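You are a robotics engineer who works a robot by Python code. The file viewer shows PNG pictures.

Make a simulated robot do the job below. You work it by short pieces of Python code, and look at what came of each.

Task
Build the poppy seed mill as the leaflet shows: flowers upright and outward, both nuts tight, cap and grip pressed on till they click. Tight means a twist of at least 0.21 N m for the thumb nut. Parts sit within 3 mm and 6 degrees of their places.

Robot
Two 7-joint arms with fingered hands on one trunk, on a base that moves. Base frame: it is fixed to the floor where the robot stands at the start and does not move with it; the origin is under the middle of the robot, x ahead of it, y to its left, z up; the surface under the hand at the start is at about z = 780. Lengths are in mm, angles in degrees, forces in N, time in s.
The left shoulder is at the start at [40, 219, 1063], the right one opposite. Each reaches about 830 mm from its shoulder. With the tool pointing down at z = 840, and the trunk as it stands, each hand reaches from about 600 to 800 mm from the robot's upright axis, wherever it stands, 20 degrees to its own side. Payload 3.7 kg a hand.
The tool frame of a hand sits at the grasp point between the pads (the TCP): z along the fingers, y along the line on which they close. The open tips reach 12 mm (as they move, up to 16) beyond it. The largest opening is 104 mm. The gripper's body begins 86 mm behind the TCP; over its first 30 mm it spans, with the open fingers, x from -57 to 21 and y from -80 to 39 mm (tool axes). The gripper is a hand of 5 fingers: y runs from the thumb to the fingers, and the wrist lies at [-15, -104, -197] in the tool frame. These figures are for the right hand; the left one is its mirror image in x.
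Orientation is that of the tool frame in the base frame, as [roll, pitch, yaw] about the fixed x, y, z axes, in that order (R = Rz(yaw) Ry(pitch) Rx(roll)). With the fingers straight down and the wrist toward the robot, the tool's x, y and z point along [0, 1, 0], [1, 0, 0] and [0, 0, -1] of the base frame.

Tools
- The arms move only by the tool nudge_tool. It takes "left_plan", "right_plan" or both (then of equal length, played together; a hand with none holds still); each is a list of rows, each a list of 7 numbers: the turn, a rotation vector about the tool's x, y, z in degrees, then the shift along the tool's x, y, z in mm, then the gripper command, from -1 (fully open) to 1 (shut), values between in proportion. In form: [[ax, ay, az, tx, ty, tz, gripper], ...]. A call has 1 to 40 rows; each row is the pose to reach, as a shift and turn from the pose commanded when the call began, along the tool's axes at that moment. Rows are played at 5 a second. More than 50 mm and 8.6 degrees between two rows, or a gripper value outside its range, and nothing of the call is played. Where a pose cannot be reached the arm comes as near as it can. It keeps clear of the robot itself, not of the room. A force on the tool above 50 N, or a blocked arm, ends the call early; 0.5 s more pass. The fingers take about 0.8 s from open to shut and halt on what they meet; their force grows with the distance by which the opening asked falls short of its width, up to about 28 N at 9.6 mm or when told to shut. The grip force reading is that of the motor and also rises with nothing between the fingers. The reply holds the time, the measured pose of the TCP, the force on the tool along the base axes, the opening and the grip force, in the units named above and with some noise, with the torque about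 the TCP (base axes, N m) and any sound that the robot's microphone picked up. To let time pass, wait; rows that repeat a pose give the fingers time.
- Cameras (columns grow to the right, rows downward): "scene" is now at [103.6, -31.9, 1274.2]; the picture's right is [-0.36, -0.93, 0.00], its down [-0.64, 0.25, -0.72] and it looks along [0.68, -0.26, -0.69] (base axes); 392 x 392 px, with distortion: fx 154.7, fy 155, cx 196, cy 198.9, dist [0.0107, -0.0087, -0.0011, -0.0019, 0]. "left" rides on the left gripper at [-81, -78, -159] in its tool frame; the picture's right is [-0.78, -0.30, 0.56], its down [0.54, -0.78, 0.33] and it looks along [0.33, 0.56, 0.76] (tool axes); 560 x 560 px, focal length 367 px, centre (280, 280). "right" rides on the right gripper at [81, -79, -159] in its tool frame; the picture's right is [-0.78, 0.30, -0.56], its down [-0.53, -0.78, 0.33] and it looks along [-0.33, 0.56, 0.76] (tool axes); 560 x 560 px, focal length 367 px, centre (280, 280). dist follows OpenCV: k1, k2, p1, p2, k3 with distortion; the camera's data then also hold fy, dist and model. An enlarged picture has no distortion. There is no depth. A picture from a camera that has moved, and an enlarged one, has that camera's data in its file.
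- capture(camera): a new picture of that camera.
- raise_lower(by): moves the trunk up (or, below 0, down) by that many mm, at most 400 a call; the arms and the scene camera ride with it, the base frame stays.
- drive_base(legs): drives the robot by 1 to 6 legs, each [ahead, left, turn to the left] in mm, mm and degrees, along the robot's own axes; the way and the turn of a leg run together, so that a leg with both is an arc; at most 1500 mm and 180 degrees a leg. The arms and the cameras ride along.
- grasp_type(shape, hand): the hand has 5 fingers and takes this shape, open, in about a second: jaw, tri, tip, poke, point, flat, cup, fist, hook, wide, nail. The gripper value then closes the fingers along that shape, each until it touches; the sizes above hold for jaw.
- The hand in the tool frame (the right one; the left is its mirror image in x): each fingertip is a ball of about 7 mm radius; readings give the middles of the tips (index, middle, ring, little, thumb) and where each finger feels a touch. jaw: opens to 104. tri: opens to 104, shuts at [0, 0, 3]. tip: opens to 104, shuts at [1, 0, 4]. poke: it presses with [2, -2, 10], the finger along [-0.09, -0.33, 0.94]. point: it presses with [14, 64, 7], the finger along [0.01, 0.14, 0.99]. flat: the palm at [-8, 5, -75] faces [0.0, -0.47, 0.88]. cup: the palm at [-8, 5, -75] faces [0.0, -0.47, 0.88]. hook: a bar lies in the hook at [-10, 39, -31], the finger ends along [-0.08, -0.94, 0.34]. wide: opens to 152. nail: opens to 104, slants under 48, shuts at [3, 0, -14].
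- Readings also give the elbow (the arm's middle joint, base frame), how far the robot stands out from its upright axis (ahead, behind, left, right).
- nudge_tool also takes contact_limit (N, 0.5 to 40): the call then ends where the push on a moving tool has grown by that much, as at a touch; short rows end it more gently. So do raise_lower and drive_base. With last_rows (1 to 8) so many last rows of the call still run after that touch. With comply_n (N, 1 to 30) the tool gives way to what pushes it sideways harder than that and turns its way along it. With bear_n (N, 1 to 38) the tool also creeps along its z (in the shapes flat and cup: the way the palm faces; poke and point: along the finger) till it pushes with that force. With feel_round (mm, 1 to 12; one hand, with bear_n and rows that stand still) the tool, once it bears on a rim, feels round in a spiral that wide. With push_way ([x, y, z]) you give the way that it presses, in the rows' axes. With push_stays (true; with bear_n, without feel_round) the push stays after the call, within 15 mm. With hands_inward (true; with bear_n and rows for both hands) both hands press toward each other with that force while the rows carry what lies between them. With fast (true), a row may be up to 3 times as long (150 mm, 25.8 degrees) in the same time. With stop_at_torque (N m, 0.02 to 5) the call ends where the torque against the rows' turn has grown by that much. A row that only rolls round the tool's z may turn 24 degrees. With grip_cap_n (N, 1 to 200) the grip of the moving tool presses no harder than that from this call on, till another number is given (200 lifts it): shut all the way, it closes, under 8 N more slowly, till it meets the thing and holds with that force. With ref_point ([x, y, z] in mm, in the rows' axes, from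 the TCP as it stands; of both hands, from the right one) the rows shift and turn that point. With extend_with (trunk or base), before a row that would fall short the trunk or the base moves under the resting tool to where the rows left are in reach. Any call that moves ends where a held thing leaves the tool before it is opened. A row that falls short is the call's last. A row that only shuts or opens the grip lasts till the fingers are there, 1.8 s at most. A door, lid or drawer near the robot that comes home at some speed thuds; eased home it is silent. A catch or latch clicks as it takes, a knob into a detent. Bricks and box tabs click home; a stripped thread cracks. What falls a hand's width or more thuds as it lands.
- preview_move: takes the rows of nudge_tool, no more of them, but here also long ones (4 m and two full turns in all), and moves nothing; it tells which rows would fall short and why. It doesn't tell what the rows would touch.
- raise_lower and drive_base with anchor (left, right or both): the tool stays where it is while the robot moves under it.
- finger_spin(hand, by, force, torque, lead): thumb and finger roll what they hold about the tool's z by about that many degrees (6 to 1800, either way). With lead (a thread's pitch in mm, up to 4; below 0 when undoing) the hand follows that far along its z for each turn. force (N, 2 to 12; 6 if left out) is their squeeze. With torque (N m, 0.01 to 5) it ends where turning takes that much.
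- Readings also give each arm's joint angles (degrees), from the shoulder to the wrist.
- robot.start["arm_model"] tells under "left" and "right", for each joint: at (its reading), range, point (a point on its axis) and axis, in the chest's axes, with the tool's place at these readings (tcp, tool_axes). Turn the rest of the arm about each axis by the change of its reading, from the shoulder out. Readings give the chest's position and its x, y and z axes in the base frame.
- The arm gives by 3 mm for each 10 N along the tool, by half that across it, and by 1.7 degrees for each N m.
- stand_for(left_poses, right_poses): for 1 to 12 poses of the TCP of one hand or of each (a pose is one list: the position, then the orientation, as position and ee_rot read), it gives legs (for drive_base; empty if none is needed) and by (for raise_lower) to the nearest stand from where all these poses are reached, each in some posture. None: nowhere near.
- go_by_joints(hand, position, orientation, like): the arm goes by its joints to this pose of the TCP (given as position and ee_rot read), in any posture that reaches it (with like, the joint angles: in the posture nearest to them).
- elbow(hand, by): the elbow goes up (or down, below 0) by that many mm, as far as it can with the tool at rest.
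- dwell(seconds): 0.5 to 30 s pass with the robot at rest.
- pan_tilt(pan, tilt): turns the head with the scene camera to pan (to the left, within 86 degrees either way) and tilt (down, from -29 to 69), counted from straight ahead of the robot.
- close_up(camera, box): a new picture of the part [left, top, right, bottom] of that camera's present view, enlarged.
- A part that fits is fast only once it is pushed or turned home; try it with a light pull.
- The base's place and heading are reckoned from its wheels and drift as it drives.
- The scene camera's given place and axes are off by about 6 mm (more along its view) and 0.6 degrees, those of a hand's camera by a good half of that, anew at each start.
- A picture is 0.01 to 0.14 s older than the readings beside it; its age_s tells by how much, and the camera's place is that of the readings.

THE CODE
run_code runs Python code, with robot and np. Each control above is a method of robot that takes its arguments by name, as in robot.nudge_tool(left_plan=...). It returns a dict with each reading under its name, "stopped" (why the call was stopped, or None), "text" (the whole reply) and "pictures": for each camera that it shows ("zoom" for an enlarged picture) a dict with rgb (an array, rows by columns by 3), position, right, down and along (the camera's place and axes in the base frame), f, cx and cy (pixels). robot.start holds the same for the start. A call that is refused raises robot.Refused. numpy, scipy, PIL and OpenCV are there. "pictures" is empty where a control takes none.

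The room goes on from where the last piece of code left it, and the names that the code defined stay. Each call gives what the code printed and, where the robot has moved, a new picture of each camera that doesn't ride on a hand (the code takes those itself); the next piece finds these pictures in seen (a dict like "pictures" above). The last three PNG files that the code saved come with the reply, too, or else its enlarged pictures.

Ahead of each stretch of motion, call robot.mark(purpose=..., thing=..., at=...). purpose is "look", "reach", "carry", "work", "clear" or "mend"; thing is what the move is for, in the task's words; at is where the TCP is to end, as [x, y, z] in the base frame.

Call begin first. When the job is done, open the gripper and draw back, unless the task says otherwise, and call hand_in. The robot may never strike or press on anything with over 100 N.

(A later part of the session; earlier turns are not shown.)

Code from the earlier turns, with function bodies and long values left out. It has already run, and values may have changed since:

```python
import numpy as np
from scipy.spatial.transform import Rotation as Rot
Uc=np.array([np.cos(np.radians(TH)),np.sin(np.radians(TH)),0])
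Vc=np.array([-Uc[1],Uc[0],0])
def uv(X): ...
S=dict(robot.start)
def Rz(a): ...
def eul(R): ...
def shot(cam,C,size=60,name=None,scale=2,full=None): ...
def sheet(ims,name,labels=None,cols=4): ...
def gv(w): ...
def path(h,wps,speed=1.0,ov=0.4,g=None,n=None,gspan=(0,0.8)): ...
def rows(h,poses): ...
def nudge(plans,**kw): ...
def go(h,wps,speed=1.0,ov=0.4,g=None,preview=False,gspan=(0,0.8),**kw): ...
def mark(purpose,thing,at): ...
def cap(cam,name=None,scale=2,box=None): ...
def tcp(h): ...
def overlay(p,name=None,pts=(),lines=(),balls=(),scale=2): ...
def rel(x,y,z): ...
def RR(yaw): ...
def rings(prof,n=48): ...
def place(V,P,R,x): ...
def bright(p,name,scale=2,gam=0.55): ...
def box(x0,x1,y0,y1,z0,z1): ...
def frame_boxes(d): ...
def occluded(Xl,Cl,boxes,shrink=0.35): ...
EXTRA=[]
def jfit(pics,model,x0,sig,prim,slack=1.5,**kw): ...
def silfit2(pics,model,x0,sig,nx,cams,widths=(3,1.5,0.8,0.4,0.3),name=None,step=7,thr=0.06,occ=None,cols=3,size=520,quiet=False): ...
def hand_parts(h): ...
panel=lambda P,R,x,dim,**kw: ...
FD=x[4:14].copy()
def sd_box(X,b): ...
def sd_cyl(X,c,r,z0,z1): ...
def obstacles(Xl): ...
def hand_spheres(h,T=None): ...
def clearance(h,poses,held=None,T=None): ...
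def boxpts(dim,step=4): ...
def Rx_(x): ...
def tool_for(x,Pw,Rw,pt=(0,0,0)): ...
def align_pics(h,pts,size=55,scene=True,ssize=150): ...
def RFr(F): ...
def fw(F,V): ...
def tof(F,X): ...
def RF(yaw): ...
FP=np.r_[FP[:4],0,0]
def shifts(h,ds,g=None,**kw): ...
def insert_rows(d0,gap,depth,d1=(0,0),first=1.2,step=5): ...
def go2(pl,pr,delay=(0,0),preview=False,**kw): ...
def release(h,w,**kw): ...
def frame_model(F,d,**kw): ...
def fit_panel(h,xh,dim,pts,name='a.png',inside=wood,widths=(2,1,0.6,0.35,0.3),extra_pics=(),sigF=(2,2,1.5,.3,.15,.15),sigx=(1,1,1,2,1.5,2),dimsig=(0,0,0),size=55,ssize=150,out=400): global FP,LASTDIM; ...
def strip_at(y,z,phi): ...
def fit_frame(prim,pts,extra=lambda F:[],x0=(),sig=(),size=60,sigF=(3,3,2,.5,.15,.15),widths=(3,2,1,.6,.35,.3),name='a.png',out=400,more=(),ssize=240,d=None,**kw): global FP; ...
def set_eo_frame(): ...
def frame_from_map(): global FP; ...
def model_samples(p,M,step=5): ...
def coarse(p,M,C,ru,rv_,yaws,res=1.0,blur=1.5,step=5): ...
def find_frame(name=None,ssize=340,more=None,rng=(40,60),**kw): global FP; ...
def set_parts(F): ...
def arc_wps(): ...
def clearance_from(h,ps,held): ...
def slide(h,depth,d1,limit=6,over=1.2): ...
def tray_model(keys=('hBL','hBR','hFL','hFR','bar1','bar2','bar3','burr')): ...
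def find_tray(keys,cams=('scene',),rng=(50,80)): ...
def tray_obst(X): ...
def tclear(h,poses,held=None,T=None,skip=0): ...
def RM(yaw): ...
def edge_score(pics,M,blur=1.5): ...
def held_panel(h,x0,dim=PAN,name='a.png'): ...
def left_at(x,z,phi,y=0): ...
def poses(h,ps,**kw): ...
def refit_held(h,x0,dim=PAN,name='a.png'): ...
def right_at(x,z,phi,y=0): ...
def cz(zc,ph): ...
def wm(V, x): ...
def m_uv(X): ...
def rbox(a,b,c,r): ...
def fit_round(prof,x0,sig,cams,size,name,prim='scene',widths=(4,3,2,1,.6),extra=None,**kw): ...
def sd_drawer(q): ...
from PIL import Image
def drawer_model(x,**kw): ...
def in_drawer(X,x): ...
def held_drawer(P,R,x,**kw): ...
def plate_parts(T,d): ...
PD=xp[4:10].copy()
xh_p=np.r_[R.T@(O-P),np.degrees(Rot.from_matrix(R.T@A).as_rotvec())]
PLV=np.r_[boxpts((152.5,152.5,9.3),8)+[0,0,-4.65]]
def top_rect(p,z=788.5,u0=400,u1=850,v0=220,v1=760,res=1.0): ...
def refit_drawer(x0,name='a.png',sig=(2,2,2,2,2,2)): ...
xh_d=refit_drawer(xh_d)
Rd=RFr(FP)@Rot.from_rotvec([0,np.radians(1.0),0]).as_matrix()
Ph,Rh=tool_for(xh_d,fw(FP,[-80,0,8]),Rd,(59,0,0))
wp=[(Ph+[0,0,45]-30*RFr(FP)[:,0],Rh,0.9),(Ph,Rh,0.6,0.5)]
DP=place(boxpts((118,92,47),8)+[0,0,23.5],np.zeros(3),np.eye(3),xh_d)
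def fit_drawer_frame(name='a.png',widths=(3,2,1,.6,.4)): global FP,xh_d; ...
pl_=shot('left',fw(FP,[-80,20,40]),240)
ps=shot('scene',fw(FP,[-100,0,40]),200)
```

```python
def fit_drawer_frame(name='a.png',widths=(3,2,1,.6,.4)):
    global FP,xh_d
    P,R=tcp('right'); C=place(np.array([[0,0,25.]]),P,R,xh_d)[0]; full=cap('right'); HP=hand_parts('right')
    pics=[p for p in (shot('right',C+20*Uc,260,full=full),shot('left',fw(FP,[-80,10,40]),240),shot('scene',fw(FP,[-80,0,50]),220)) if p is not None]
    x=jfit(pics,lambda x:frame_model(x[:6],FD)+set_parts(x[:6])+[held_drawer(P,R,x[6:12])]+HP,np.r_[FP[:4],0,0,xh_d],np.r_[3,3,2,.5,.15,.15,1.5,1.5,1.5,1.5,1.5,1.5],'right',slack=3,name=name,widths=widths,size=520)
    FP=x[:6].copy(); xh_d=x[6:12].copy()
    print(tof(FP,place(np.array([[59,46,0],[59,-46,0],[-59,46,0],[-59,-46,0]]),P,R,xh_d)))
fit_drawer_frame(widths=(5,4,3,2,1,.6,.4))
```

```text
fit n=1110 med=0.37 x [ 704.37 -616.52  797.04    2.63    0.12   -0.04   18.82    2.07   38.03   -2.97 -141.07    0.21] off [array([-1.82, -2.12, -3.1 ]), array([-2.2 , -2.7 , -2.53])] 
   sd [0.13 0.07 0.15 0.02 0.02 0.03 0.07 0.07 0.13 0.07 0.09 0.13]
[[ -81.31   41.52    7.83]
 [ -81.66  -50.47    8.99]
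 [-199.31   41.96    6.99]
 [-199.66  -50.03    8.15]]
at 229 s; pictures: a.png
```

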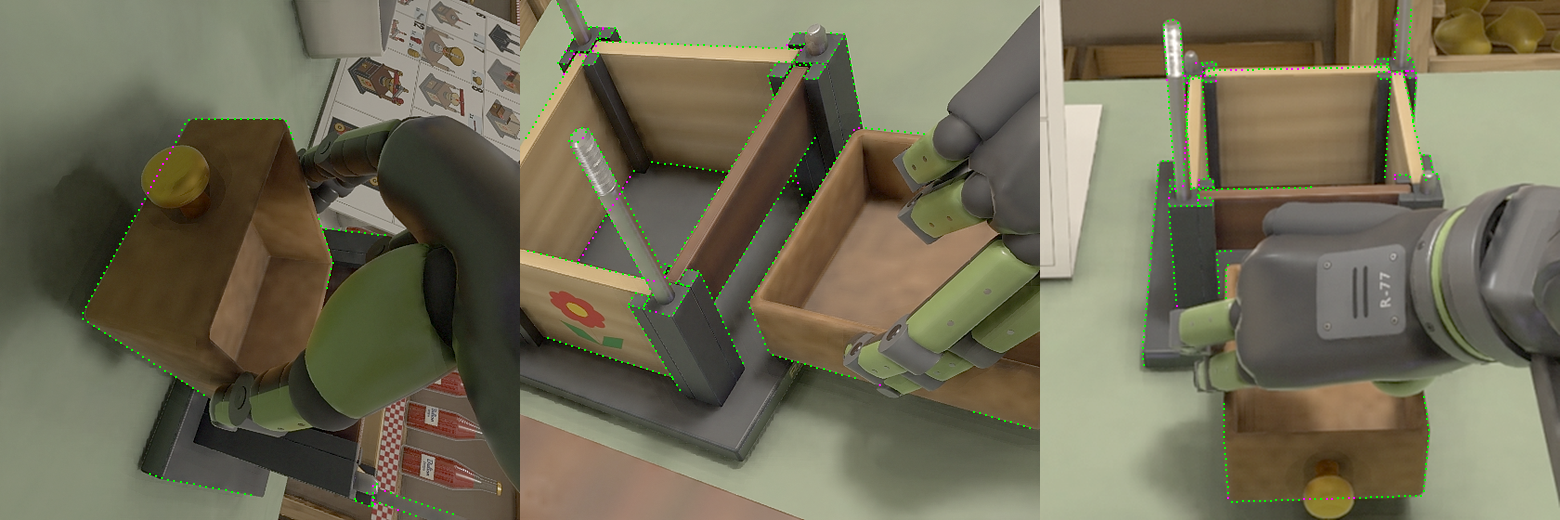

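```python
def drawer_pose(x,y,z,tilt): return tool_for(xh_d,fw(FP,[x,y,z]),RFr(FP)@Rot.from_rotvec([0,np.radians(tilt),0]).as_matrix(),(59,0,0))
Pe,Re=drawer_pose(-27,0,0,0); mark('carry','drawer',Pe)
r=poses('right',[drawer_pose(-80.5,-3,6.5,0.1),drawer_pose(-79,-1,3.5,0.6),drawer_pose(-77.5,0,1.2,0.9),drawer_pose(-76,0,-0.4,1.0)],contact_limit=4)
fit_drawer_frame()
```

```text
right t=229.8 uvz=[ 561.02 -625.38  839.9 ] yaw=90.7 zaxis=[ 35.1   1.  -45.2] F=[-1.03  0.46 -0.6 ] M=[0.046, -0.036, 0.02] w=90.0 gf=14.4 stop=None
  | left_touch: [[-8.3, 26.8, 4.8], [6.5, 25.2, 3.9], -, -, [-1.0, -28.3, 2.7]]
  | right_touch: [[11.5, 45.9, -14.6], [-8.9, 47.4, 3.6], -, -, [1.0, -46.0, -5.4]]
  | right joints allow a turn about the tool's z of: [120.0, -200.0]
fit n=1001 med=0.36 x [ 704.48 -617.02  797.02    2.59    0.12   -0.05   18.87    2.04   37.9    -3.09 -141.04    0.36] off [array([-1.97, -1.62, -2.95]), array([ 0.02, -2.11,  0.52])] 
   sd [0.12 0.06 0.09 0.02 0.02 0.03 0.07 0.07 0.13 0.08 0.1  0.13]
[[ -76.66   46.66    0.47]
 [ -76.01  -45.34    0.27]
 [-194.64   45.82    2.77]
 [-193.99  -46.18    2.58]]
at 230 s; pictures: scene, a.png
```

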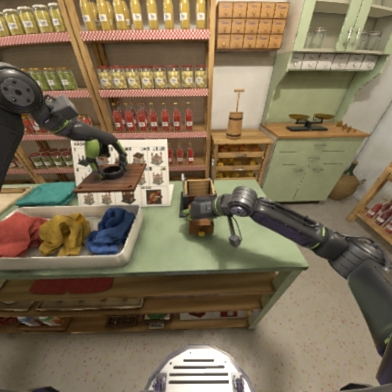

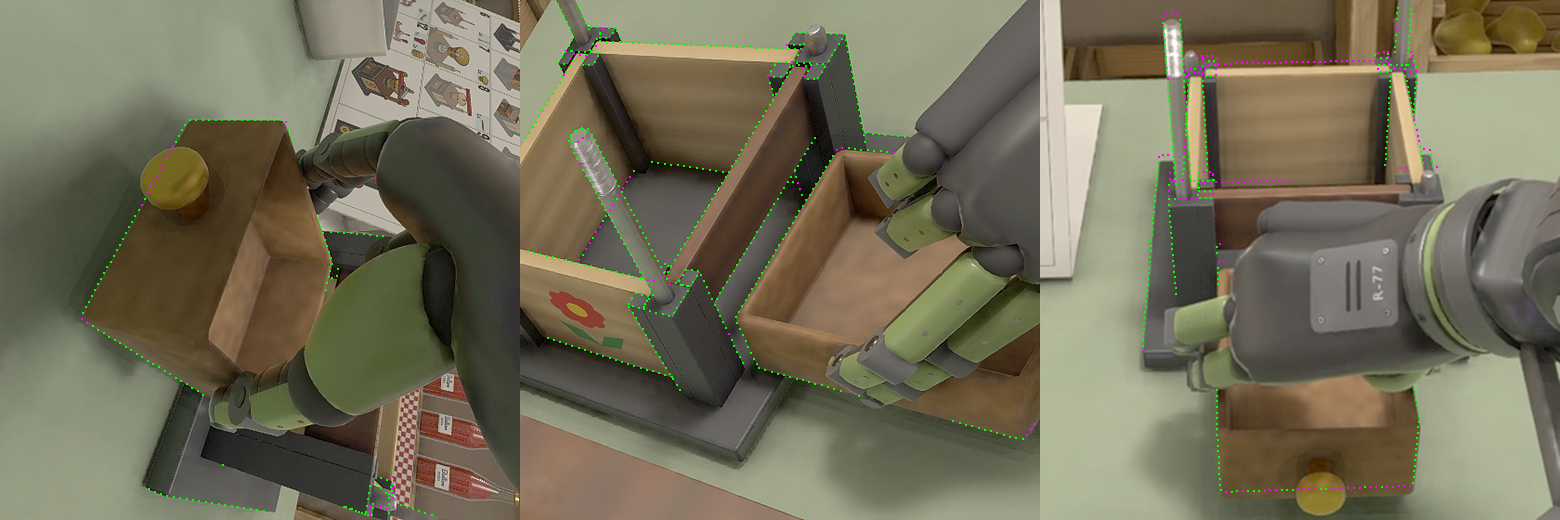

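```python
OFFS={}
def jfit(pics,model,x0,sig,prim,slack=1.5,keep=False,**kw):
    cams=sorted({p['cam'] for p in pics}-{prim}); n=len(x0); x=np.array(x0,float); off=np.array([OFFS.get((prim,c),np.zeros(3)) if keep else np.zeros(3) for c in cams]).reshape(-1,3)
    y=silfit2(pics,model,np.r_[x,off.ravel()],np.r_[sig,[slack]*off.size],n,cams,**kw)
    for i,c in enumerate(cams): OFFS[(prim,c)]=y[n+3*i:n+3*i+3].copy()
    return y[:n]
ps=[drawer_pose(x,0,z,t) for x,z,t in [(-73,-0.4,1.0),(-69,-0.5,1.0),(-65,-0.5,1.0),(-61,-0.5,.9),(-56,-0.4,.8),(-51,-0.3,.7),(-46,-0.2,.6),(-41,-0.1,.5),(-36,0,.4),(-32,0,.3),(-29,0,.2),(-28,0,.2)]]
clearance('right',ps)
r=poses('right',ps,contact_limit=5)
fit_drawer_frame(widths=(5,4,3,2,1,.6,.4))
```

```text
clearance {('hand', 'base'): (26.5, 12), ('hand', 'posts'): (6.9, 12), ('hand', 'rodFL'): (14.4, 12), ('hand', 'strip'): (14.0, 12), ('hand', 'leftp'): (23.2, 12), ('hand', 'rightp'): (33.1, 12)}
right t=232.7 uvz=[ 609.32 -623.19  837.35] yaw=90.3 zaxis=[ 35.8   0.5 -44.8] F=[ 0.48 -0.14 -1.4 ] M=[0.026, -0.011, 0.01] w=89.7 gf=14.0 stop=None
  | left_touch: [[-8.0, 25.5, 4.0], [7.2, 25.8, 3.3], -, -, [-0.9, -28.5, 2.5]]
  | right_touch: [[9.9, 46.1, -14.4], [-9.5, 48.4, 4.3], -, -, [-0.3, -46.1, -6.4]]
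  | right joints allow a turn about the tool's z of: [110.0, -170.0]
fit n=944 med=0.37 x [ 705.94 -618.43  796.35    2.67    0.13   -0.02   18.16    1.75   37.6    -3.35 -141.22    0.34] off [array([-3.97,  0.28, -1.76]), array([-4.05, -0.8 , -1.71])] 
   sd [0.14 0.06 0.11 0.02 0.02 0.03 0.11 0.08 0.13 0.08 0.15 0.17]
[[ -28.49   47.35   -0.05]
 [ -28.3   -44.65    0.41]
 [-146.49   47.1     0.23]
 [-146.3   -44.9     0.69]]
at 233 s; pictures: scene, a.png
```

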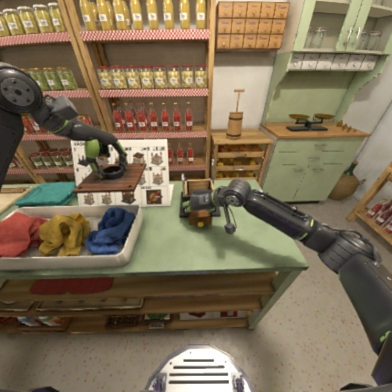

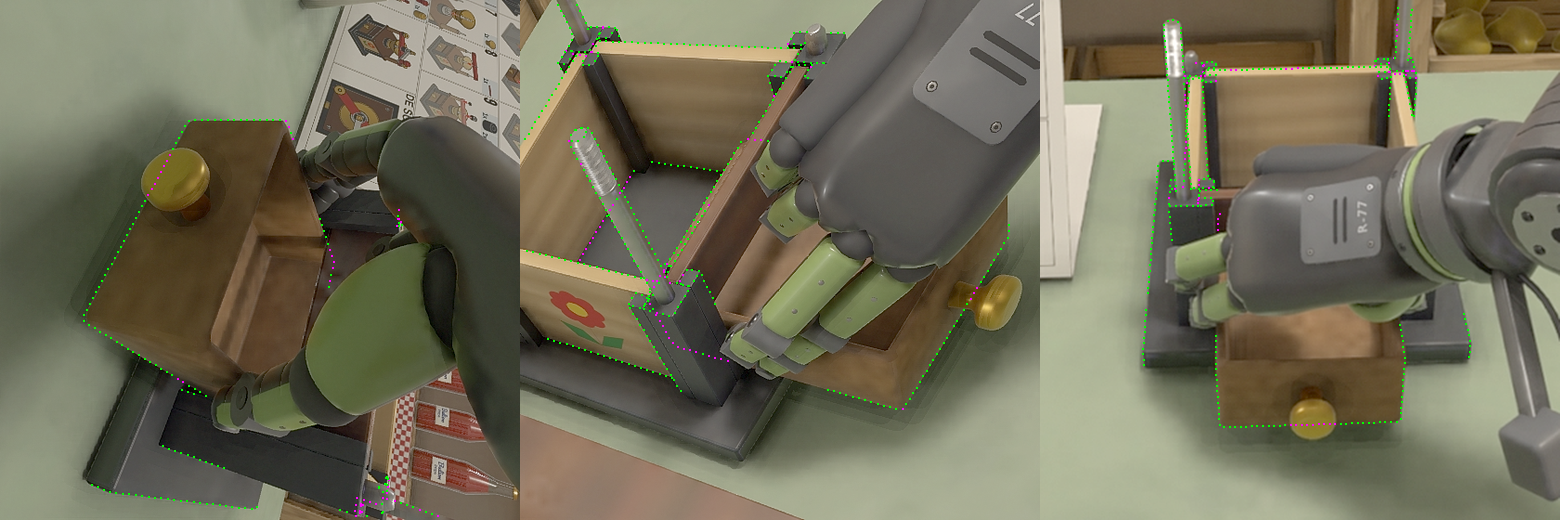

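```python
P,R=tcp('right'); HP=hand_parts('right')
def knobV(k):
    x0,x1,r,z=k; V=rings([(r-2.5,x0),(r-.7,x0+1),(r,x0+3),(r,x1-3.5),(r-.8,x1-1.5),(r-3,x1)],24); return np.c_[-V[:,2],V[:,0],V[:,1]+z]
C=place(np.array([[-78,0,29.]]),P,R,xh_d)[0]
pics=[shot(c,C,70) for c in ('right','left','scene')]
kn=jfit(pics,lambda k:[dict(V=place(knobV(k),P,R,xh_d))],[72,84,11,29],np.array([3,3,1,3.]),'right',slack=0.3,keep=True,name='a.png',widths=(4,3,2,1,.6),size=380)
```

```text
fit n=166 med=0.37 x [72.05 81.74 11.15 24.83] off [array([-3.55,  0.66, -1.97]), array([-4.09, -0.86, -1.73])] 
   sd [0.06 0.05 0.03 0.05]
at 233 s; pictures: a.png
```

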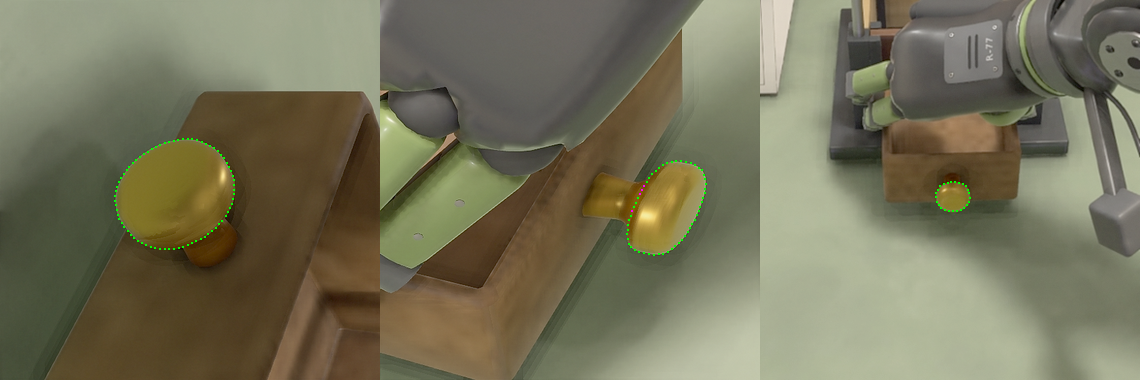

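```python
P,R=tcp('right'); q0=tof(FP,P)[0]; print(q0)
dc=tof(FP,place(np.array([[-81.7,0,24]]),P,R,xh_d))[0]; print('knob face',dc)
mark('clear','drawer',fw(FP,q0+[-18,0,27]))
r=nudge({'right':[[0,0,0,0,0,0,-1]]})
mid=np.array([-9,6.5,4.]); Pk=fw(FP,dc+[-7-9,-1,-1])-R@mid
mark('reach','drawer knob',Pk)
wp=[(fw(FP,q0+[-18,0,28]),R,0.6),(Pk+[0,0,42],R,0.8,0.45),(Pk,R,0.6,0.35)]
ps=path('right',wp,g=0.93,gspan=(0.3,0.8))
for p_ in ps: print(tof(FP,p_[0])[0],round(p_[2],2))
```

```text
[-96.75  -0.36  41.03]
knob face [-169.04    1.17   24.51]
right t=234.2 uvz=[ 609.54 -623.69  837.4 ] yaw=90.3 zaxis=[ 35.8   0.5 -44.8] F=[-0.32 -0.01 -0.3 ] M=[-0.039, -0.037, 0.0] w=101.8 gf=0.0 stop=None
  | left_mean force: [-0.09, -0.08, -1.97]
  | left_touch: [[-8.9, 25.9, 3.5], [7.5, 25.3, 4.6], -, -, [-1.0, -28.1, 3.4]]
  | right_mean force: [0.06, 0.34, -0.36]
  | right joints allow a turn about the tool's z of: [110.0, -170.0]
[-101.62   -0.73   48.87] -1.0
[-113.22   -0.6    63.4 ] -1.0
[-134.38   -1.7    67.54] -0.71
[-162.01   -3.58   65.46] -0.23
[-186.08   -5.22   63.35] 0.25
[-194.82   -5.84   50.39] 0.74
[-194.83   -5.89   30.48] 0.93
[-194.83   -5.91   20.98] 0.93
at 234 s; pictures: scene
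```

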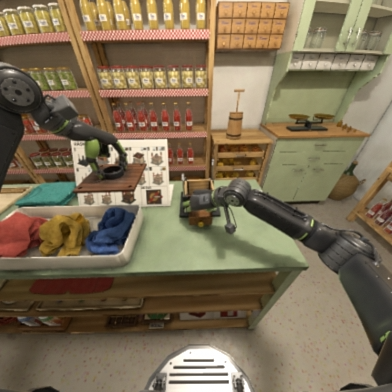

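```python
wp=[(fw(FP,q0+[-20,0,33]),R,0.6),(Pk+[0,0,48],R,0.7,0.45),(Pk,R,0.5,0.3)]
ps=path('right',wp,g=0.93,gspan=(0.3,0.85))
print([np.round(tof(FP,p_[0])[0]).tolist()+[round(p_[2],1)] for p_ in ps])
r=nudge({'right':rows('right',ps)})
P,R=tcp('right'); print(S['right_fingertips'], tof(FP,np.array(S['right_fingertips'])@R.T+P))
tp=np.array(S['right_fingertips'])@R.T+P
full=cap('right'); kf=fw(FP,dc)
overlay(shot('right',kf,120,full=full),'a.png',pts=[kf],balls=[(tp[1],7)],scale=1.2)
overlay(shot('left',kf,150),'b.png',pts=[kf+OFFS[('right','left')]],balls=[(tp[1]+OFFS[('right','left')],7)],scale=1.2)
```

```text
[[-101.0, -1.0, 49.0, np.float64(-1.0)], [-112.0, -1.0, 65.0, np.float64(-1.0)], [-132.0, -1.0, 73.0, np.float64(-0.9)], [-157.0, -3.0, 71.0, np.float64(-0.5)], [-181.0, -5.0, 70.0, np.float64(-0.1)], [-194.0, -6.0, 63.0, np.float64(0.3)], [-195.0, -6.0, 46.0, np.float64(0.7)], [-195.0, -6.0, 28.0, np.float64(0.9)], [-195.0, -6.0, 21.0, np.float64(0.9)]]
right t=236.5 uvz=[ 511.65 -633.15  817.65] yaw=90.2 zaxis=[ 36.    0.6 -44.6] F=[-0.01  0.85  0.8 ] M=[-0.011, 0.028, 0.01] w=19.6 gf=0.0 stop=None
  | left_touch: [[-7.5, 26.1, 4.0], [6.7, 24.4, 3.8], -, -, [-0.8, -27.8, 3.6]]
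  | right joints allow a turn about the tool's z of: [120.0, -220.0]
[[8.7, 15.1, 4.6], [-8.5, 14.9, 4.4], [-24.8, -7.0, -55.3], [-35.2, -8.4, -61.0], [0.5, -23.5, 3.2]] [[-198.02    9.52   12.45]
 [-184.78    8.67   23.4 ]
 [-210.52  -12.6    79.92]
 [-206.07  -14.28   90.88]
 [-194.16  -29.33   18.38]]
at 237 s; pictures: scene, a.png, b.png
```

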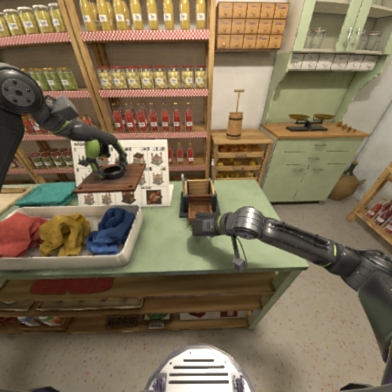

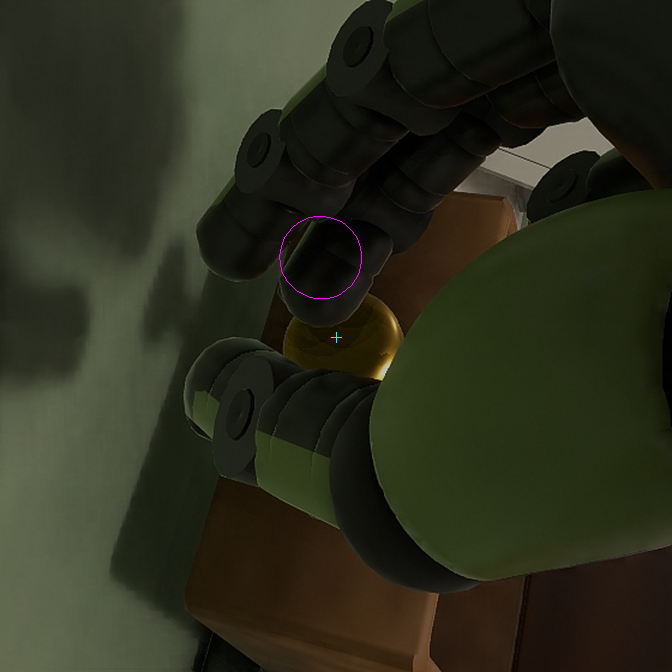

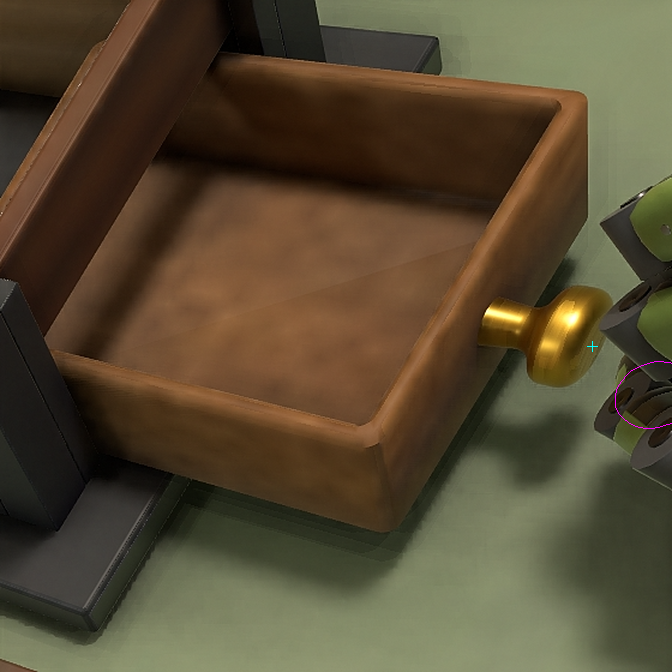

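```python
P,R=tcp('right'); mark('work','drawer',P+93*RFr(FP)[:,0])
xs=list(np.arange(3,88,5))+[88,90.5,92.5,94,95.5]
r=shifts('right',[[x,0,min(1.0,x/60)] for x in xs],contact_limit=4)
P1,R1=tcp('right'); print(tof(FP,P1)-tof(FP,P), S['right_fingertips'])
bright(shot('left',fw(FP,[-20,0,40]),260),'a.png',1.5); bright(shot('scene',fw(FP,[-20,0,40]),260),'b.png',2)
```

```text
right t=241.6 uvz=[ 599.74 -629.31  818.44] yaw=90.4 zaxis=[ 35.6   0.6 -44.9] F=[-1.36 -0.1   0.3 ] M=[0.015, 0.017, 0.0] w=5.8 gf=0.1 stop=stopped in row 21 (right hand): the force on the tool changed by as much as was asked; the commanded pose now lies on the row's line, as far along as the tool got
  | left_touch: [[-8.5, 24.2, 4.0], [7.7, 25.4, 3.9], -, -, [-0.1, -27.7, 3.4]]
  | right_touch: [-, [-13.3, 6.6, 10.9], -, -, -]
  | right joints allow a turn about the tool's z of: [100.0, -190.0]
  | stopped in row 21 (right hand): the force on the tool changed by as much as was asked; the commanded pose now lies on the row's line, as far along as the tool got
[[88.18 -0.27  0.76]] [[8.6, 9.2, 3.7], [-8.7, 8.9, 3.8], [-24.8, -7.0, -55.3], [-35.2, -8.4, -61.0], [-0.5, -10.2, 3.1]]
at 242 s; pictures: scene, a.png, b.png
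```

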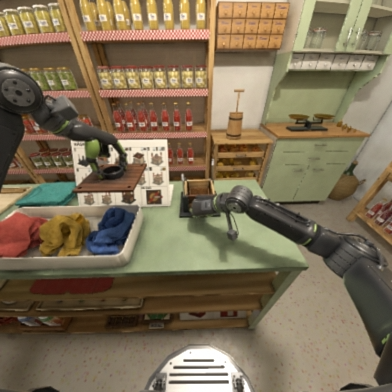

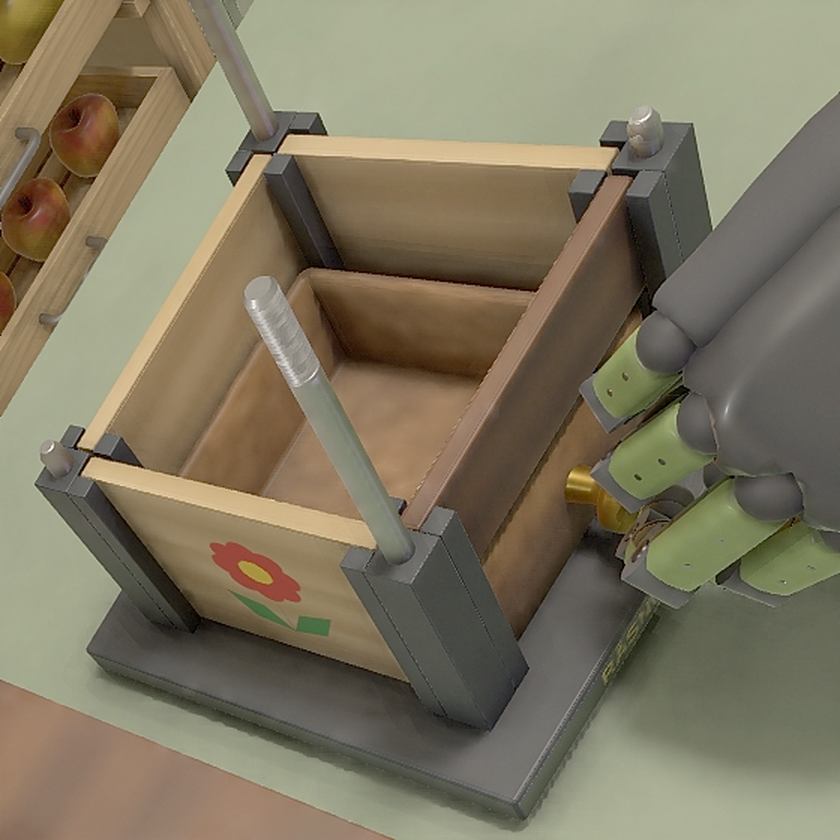

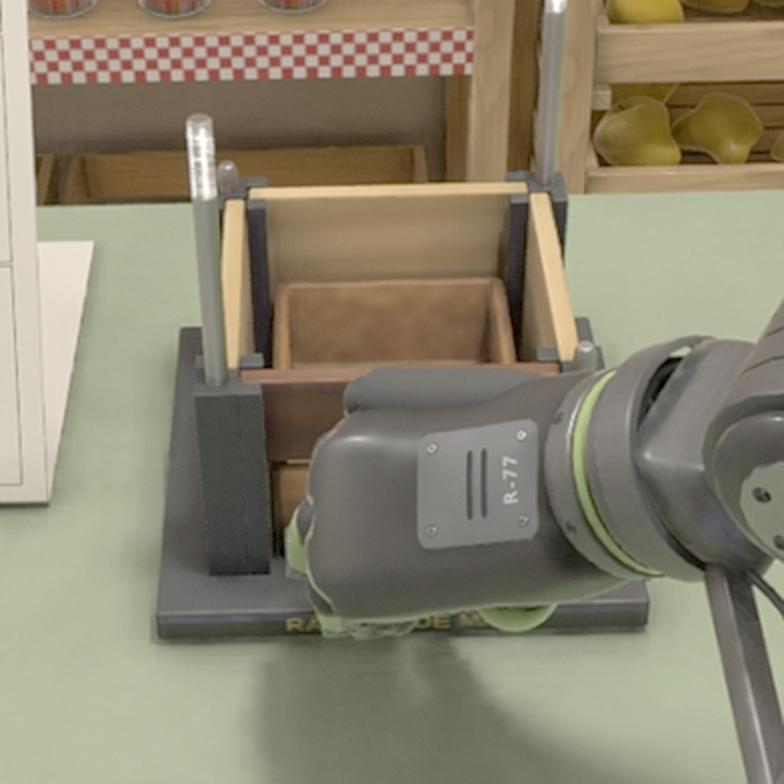

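```python
def drawer_in(F,x):
    T=lambda V: fw(F,np.array(V,float)@Rz(x[2]).T+[x[0],x[1],0])
    ok=lambda X,p: ~occluded(tof(F,X),tof(F,p['position'])[0],frame_boxes(FD)+EXTRA)
    L=lambda a,b: dict(V=T(np.linspace(a,b,2)),kind='line',ok=ok)
    return [L([58.5,44,46.6],[58.5,-44,46.6]),L([57,-45.6,46.6],[-57,-45.6,46.6]),L([-58.6,44,0.4],[-58.6,-44,0.4])]
pics=[shot('left',fw(FP,[-10,0,45]),240),shot('scene',fw(FP,[0,0,60]),220)]; HP=hand_parts('right')
FPl=FP.copy(); FPl[:3]+=uv(OFFS[('right','left')])
x=jfit(pics,lambda x:frame_model(x[:6],FD)+set_parts(x[:6])+drawer_in(x[:6],x[6:])+HP,np.r_[FPl,-4.5,0.5,0],np.r_[2,2,2,.3,.1,.1,3,2,1],'left',name='a.png',widths=(3,2,1.2,.8,.5),size=700)
print(x[6:])
```

```text
fit n=1015 med=0.35 x [ 702.35 -618.47  794.22    2.63    0.12   -0.07   -5.86    0.52    0.04] off [array([ 2.1 , -0.45, -1.2 ])] 
   sd [0.1  0.08 0.12 0.01 0.02 0.02 0.1  0.08 0.12]
[-5.86  0.52  0.04]
at 242 s; pictures: a.png
```

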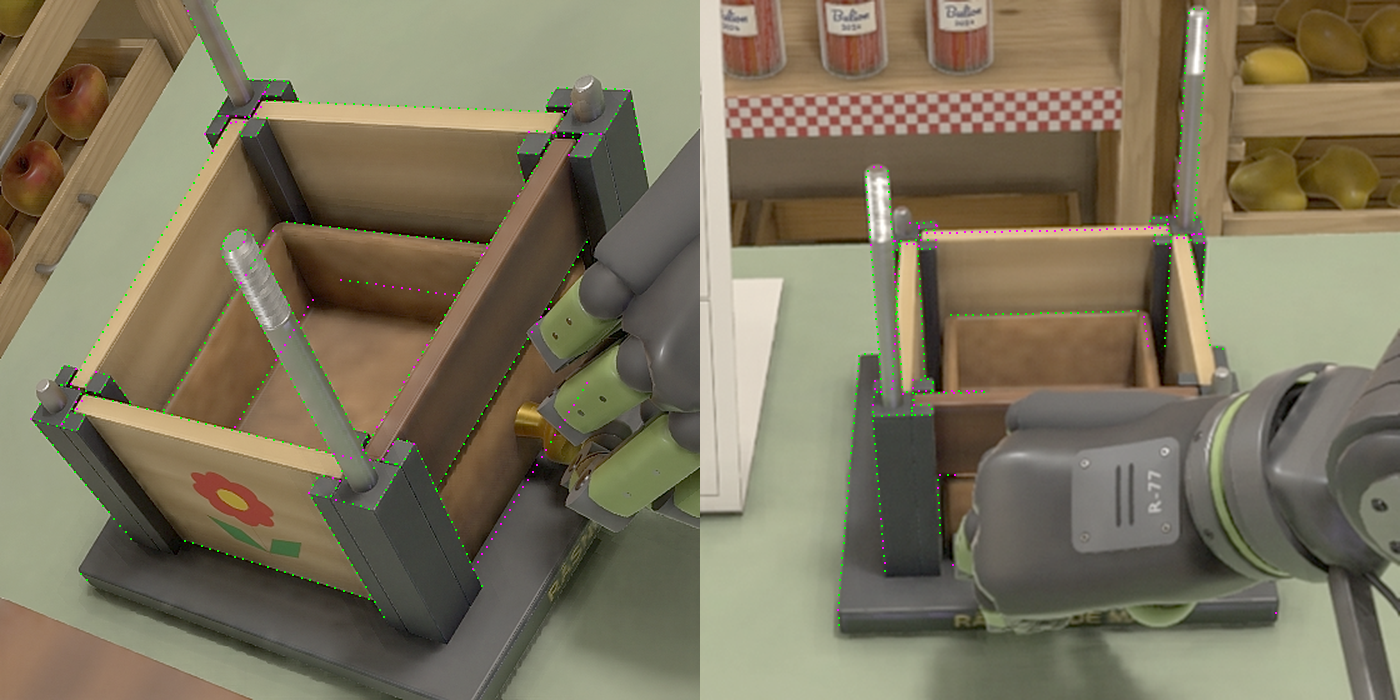

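```python
FPl=x[:6].copy(); fl=cap('left')
p1=shot('left',fw(FPl,[52,-44,47]),55,full=fl); p2=shot('left',fw(FPl,[-64,30,30]),90,full=fl); p3=shot('left',fw(FPl,[55,0,47]),110,full=fl)
def ov(p,lines):
    q=dict(p); q['rgb']=(255*(p['rgb']/255)**0.55).astype(np.uint8); return overlay(q,None,lines=lines,scale=1.0)
L=[(fw(FPl,[[56.2,-48,47],[56.2,48,47]]),(0,255,0)),(fw(FPl,[[48.1,-48.1,47],[55.7,-48.1,47]]),(0,255,255)),(fw(FPl,[[-64,-48,0],[-64,48,0]]),(255,0,255))]
sheet([ov(p1,L),ov(p3,L),ov(p2,L)],'a.png',cols=3)
```

```text
at 242 s; pictures: a.png
```

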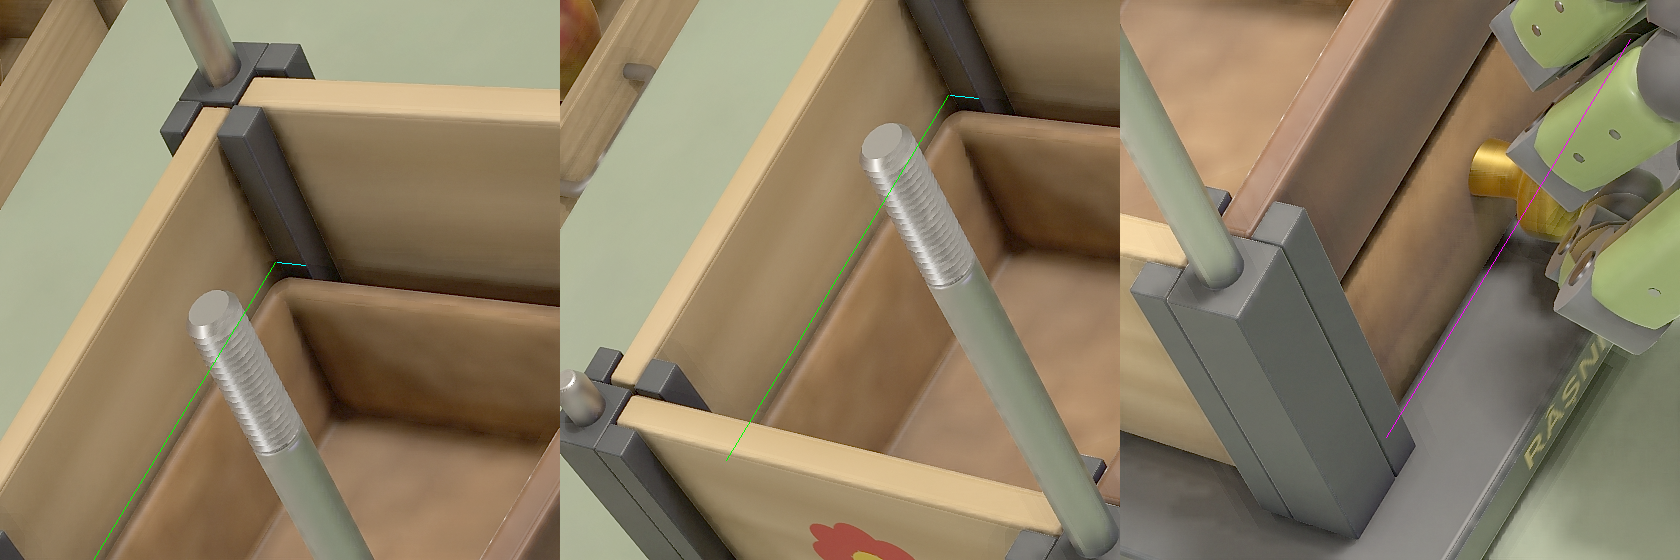

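```python
bx=None
def same_view(cam,p):  # same enlarged box as picture p
    full=cap(cam); k=p['f']/full['f']; W=p['rgb'].shape[0]; l=full['cx']-p['cx']/k; t=full['cy']-p['cy']/k
    return cap(cam,None,1,[l,t,l+W/k,t+W/k])
before=shot('left',fw(FPl,[-5,0,45]),200)
P,R=tcp('right'); mark('work','drawer',P+3*RFr(FP)[:,0])
r=shifts('right',[[x,0,0] for x in (0.8,1.6,2.4,3.2,4,4.8,5.6)],contact_limit=6)
print(tof(FP,tcp('right')[0])-tof(FP,P))
aft=same_view('left',before)
a=(255*(before['rgb']/255)**0.55); b=(255*(aft['rgb']/255)**0.55)
Image.fromarray(np.concatenate([b,np.clip(128+3*(b-a),0,255)],1).astype(np.uint8)).resize((1600,800)).save('a.png')
```

```text
right t=243.5 uvz=[ 599.98 -629.2   817.96] yaw=90.4 zaxis=[ 36.    0.6 -44.6] F=[-3.73 -1.44  0.4 ] M=[-0.006, -0.013, 0.01] w=5.1 gf=0.0 stop=stopped in row 7 (right hand): the force on the tool changed by as much as was asked; the commanded pose now lies on the row's line, as far along as the tool got
  | left_touch: [[-8.2, 26.5, 4.6], [7.1, 24.8, 4.4], -, -, [-1.0, -29.0, 3.3]]
  | right_touch: [-, [-12.2, 5.7, 12.3], -, -, -]
  | right joints allow a turn about the tool's z of: [100.0, -180.0]
  | stopped in row 7 (right hand): the force on the tool changed by as much as was asked; the commanded pose now lies on the row's line, as far along as the tool got
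[[ 0.24  0.1  -0.48]]
at 244 s; pictures: scene, a.png
```

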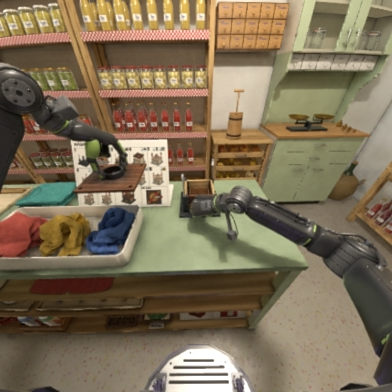

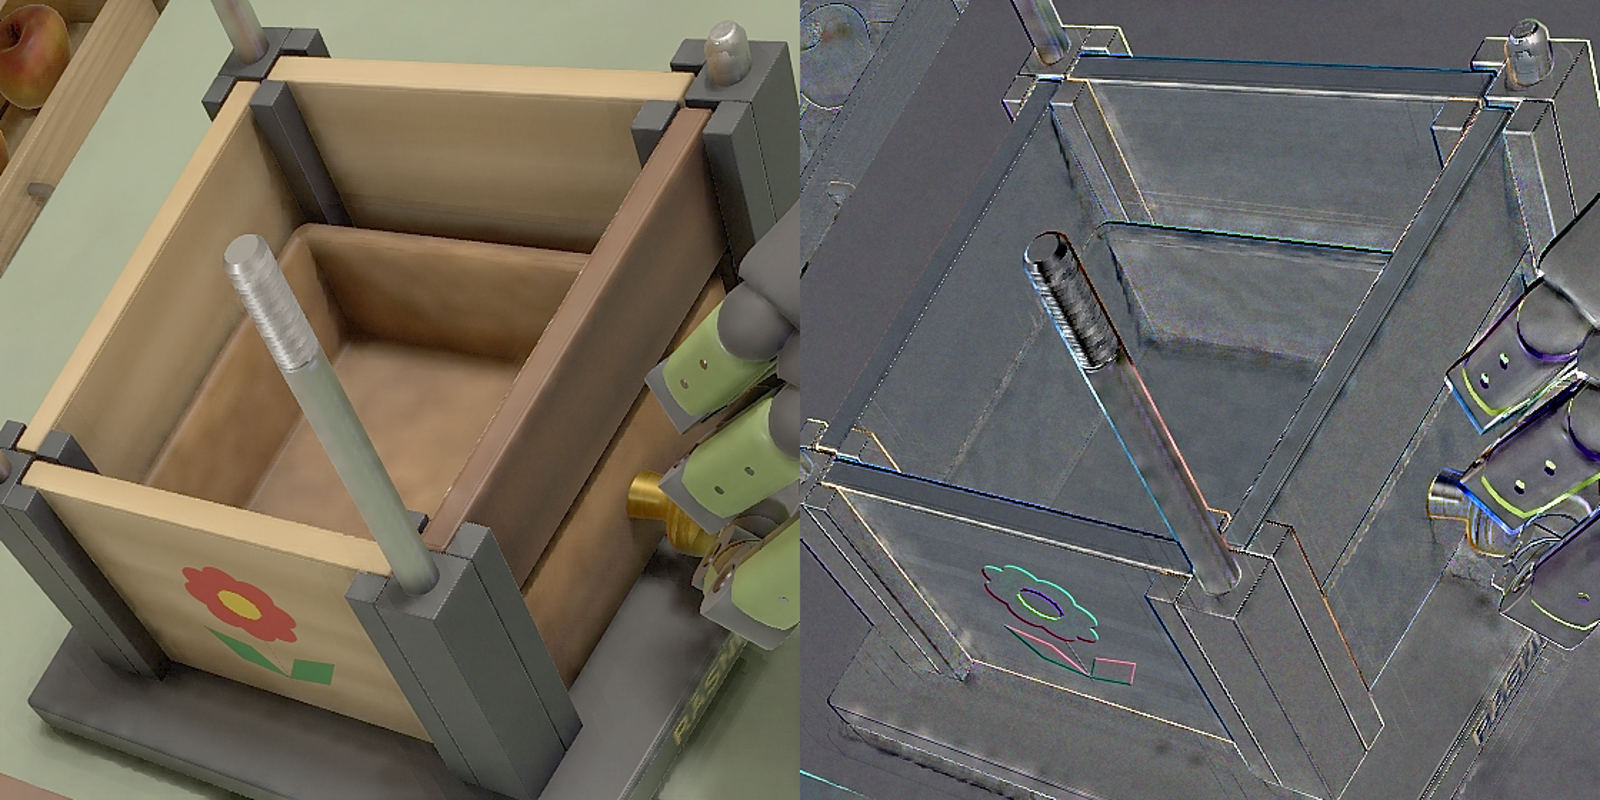

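```python
FP=FPl.copy()
def cam_at(h,P,R):
    full=cap(h); P0,R0=tcp(h); D=R@R0.T; q=dict(full)
    return dict(position=P+D@(full['position']-P0),right=D@full['right'],down=D@full['down'],along=D@full['along'],f=full['f'],cx=full['cx'],cy=full['cy'],rgb=full['rgb'])
def px_at(h,P,R,X):
    c=cam_at(h,P,R); d=np.atleast_2d(X)-c['position']; z=d@c['along']; return np.round(np.c_[c['cx']+c['f']*(d@c['right'])/z,c['cy']+c['f']*(d@c['down'])/z,z])
RT=fw(FP,[[-63.2,63.2,187],[63.2,-63.2,187],[0,0,85]])
for pos,yaw in (((480,-200,1040),70),((500,-230,1020),30),((500,-230,1020),10),((520,-240,1000),20)):
    print(pos,yaw,px_at('right',rel(*pos),RR(yaw),RT).tolist())
def held_plate(P,R,x): return plate_parts(lambda V:place(V,P,R,x),PD)
P,R=tcp('left'); C=place(np.zeros((1,3)),P,R,xh_p)[0]; HP=hand_parts('left')
xh_p=jfit([shot('left',C,240),shot('left',C,90),shot('scene',C,220)],lambda x:held_plate(P,R,x)+HP,xh_p,np.array([3,3,3,3,3,3.]),'left',name='a.png',widths=(4,3,2,1,.6),size=480)
print(np.round(RFr(FP).T@R@Rx_(xh_p),3))
Ph,Rh=tool_for(xh_p,fw(FP,[0,0,187+9.3+10]),RFr(FP)); Pe,Re=tool_for(xh_p,fw(FP,[0,0,85+9.3]),RFr(FP))
wpl=[(Ph+[0,0,25],Rh,0.8),(Ph,Rh,0.5,0.5)]
go('left',wpl+[(Pe,Re)],preview=True)
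clearance('left',path('left',wpl+[(Pe,Re,1,0)]))
```

```text
(480, -200, 1040) 70 [[351.0, 146.0, 394.0], [444.0, 279.0, 408.0], [336.0, 250.0, 479.0]]
(500, -230, 1020) 30 [[148.0, -29.0, 278.0], [328.0, 97.0, 363.0], [204.0, 120.0, 399.0]]
(500, -230, 1020) 10 [[-27.0, -83.0, 211.0], [241.0, 33.0, 318.0], [106.0, 90.0, 343.0]]
(520, -240, 1000) 20 [[31.0, -109.0, 216.0], [281.0, 40.0, 314.0], [142.0, 84.0, 343.0]]
fit n=712 med=0.53 x [ -2.18  -0.38  13.17 156.57  87.99   0.42] off [array([ 4.07,  2.18, -1.22])] 
   sd [0.02 0.03 0.05 0.04 0.03 0.06]
[[ 1.   -0.02  0.01]
 [ 0.02  1.    0.01]
 [-0.01 -0.01  1.  ]]
20 every row is in reach
left fingertips at the last pose, as now bent (base frame): [[447.0, -859.0, 900.0], [460.0, -847.0, 900.0], [450.0, -811.0, 969.0], [459.0, -803.0, 975.0], [413.0, -805.0, 901.0]]
clearance {('hand', 'rodFL'): (22.9, 20), ('hand', 'rodBR'): (30.3, 20), ('hand', 'rear'): (24.2, 20), ('hand', 'posts'): (32.6, 20), ('hand', 'strip'): (27.6, 20), ('hand', 'rightp'): (31.2, 20), ('hand', 'leftp'): (35.3, 20)}
at 244 s; pictures: scene, a.png
```

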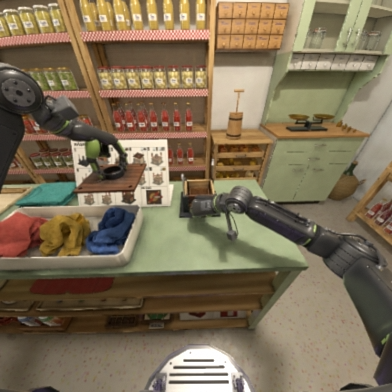

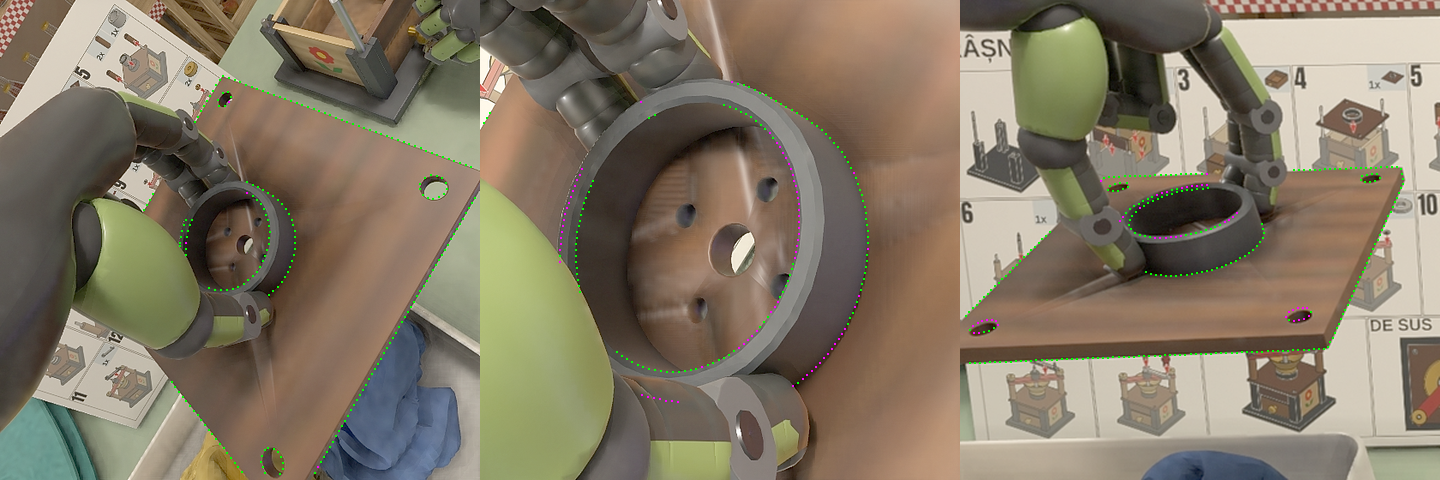

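```python
P,R=tcp('right'); Rcr=Rot.from_rotvec(-np.radians(12)*Vc).as_matrix()@RR(50); Pcr=rel(460,-250,995)
print(px_at('right',Pcr,Rcr,RT).tolist(), uv(Rcr[:,2]))
wpr=[(P-25*RFr(FP)[:,0]+[0,0,8],R,0.6),(Pcr,Rcr,0.9,0.5)]
pr=path('right',wpr,g=gv(44),gspan=(0.3,0.9)); pl=path('left',wpl)
clearance('right',pr); clearance('left',pl,held=place(PLV,np.zeros(3),np.eye(3),xh_p))
go2(pl,pr,delay=(3,0),preview=True)
mark('carry','top plate',Ph)
r=go2(pl,pr,delay=(3,0))
FRAME_PARTS=[box(-64,54,-46,46,0,47)]
def fit_plate_frame(name='a.png',widths=(4,3,2,1,.6,.4),keep=False):
    global FP,xh_p
    P,R=tcp('left'); C=place(np.zeros((1,3)),P,R,xh_p)[0]; HP=hand_parts('left')+hand_parts('right'); fl=cap('left'); fr=cap('right')
    pics=[p for p in (shot('left',C-30*Uc,260,full=fl),shot('left',fw(FP,[-63,63,min(187,tof(FP,C)[0,2])-15]),70,full=fl),shot('left',fw(FP,[-63,-40,85]),170,full=fl),shot('right',fw(FP,[0,0,130]),260,full=fr),shot('right',fw(FP,[63,-63,175]),100,full=fr),shot('scene',fw(FP,[0,0,120]),260)) if p is not None]
    def M(x):
        hp=held_plate(P,R,x[6:12]); hp[0].update(occ=True,depth=-20,group=5)
        for m in hp[1:]: m['group']=5
        hp[1]['w']=hp[2]['w']=0.3
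        return frame_model(x[:6],FD)+hp+HP
    x=jfit(pics,M,np.r_[FP[:4],0,0,xh_p],np.r_[3,3,2,.5,.15,.15,1.5,1.5,1.5,1.5,1.5,1.5],'left',slack=3,keep=keep,name=name,widths=widths,size=500)
    FP=x[:6].copy(); xh_p=x[6:12].copy()
    print('holes FL,BR,FR,BL',tof(FP,place(np.array([[-63.2,63.2,-9.3],[63.2,-63.2,-9.3],[-63.2,-63.2,-9.3],[63.2,63.2,-9.3]]),P,R,xh_p)))
fit_plate_frame()
```

```text
[[285.0, 33.0, 365.0], [383.0, 169.0, 437.0], [274.0, 158.0, 465.0]] [ 0.21 -0.   -0.98]
clearance {('hand', 'posts'): (36.2, 1), ('hand', 'base'): (18.1, 1), ('hand', 'strip'): (24.6, 1)}
clearance {('part', 'rodFL'): (10.0, 16), ('part', 'rodBR'): (10.0, 16)}
19 every row is in reach
left t=248.5 uvz=[ 705.54 -618.4  1015.43] yaw=-28.6 zaxis=[  0.    0.5 -57.3] F=[-0.32 -0.01 -1.9 ] M=[0.015, 0.017, -0.02] w=43.7 gf=18.3 stop=None
right t=248.5 uvz=[ 498.46 -866.25  994.93] yaw=51.8 zaxis=[ 11.9   0.3 -56.1] F=[-1.21 -0.47 -0.3 ] M=[0.011, 0.026, -0.01] w=44.4 gf=0.1 stop=None
  | left_touch: [[-7.3, 26.3, 3.8], [6.6, 25.6, 4.0], -, -, [-0.8, -28.3, 3.2]]
  | left joints allow a turn about the tool's z of: [10.0, -50.0]
  | right joints allow a turn about the tool's z of: [170.0, -170.0]
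fit n=1991 med=0.46 x [ 703.23 -619.1   792.76    2.79    0.01    0.16   -2.28   -0.22   13.85  156.98   87.81    0.95] off [array([1.82, 1.01, 3.05]), array([-1.52, -0.09,  2.08])] 
   sd [0.02 0.03 0.05 0.02 0.02 0.03 0.02 0.01 0.04 0.02 0.01 0.02]
holes FL,BR,FR,BL [[-62.85  61.87 199.89]
 [ 64.03 -64.05 199.13]
 [-62.37 -64.53 199.72]
 [ 63.55  62.35 199.3 ]]
at 248 s; pictures: scene, a.png
```

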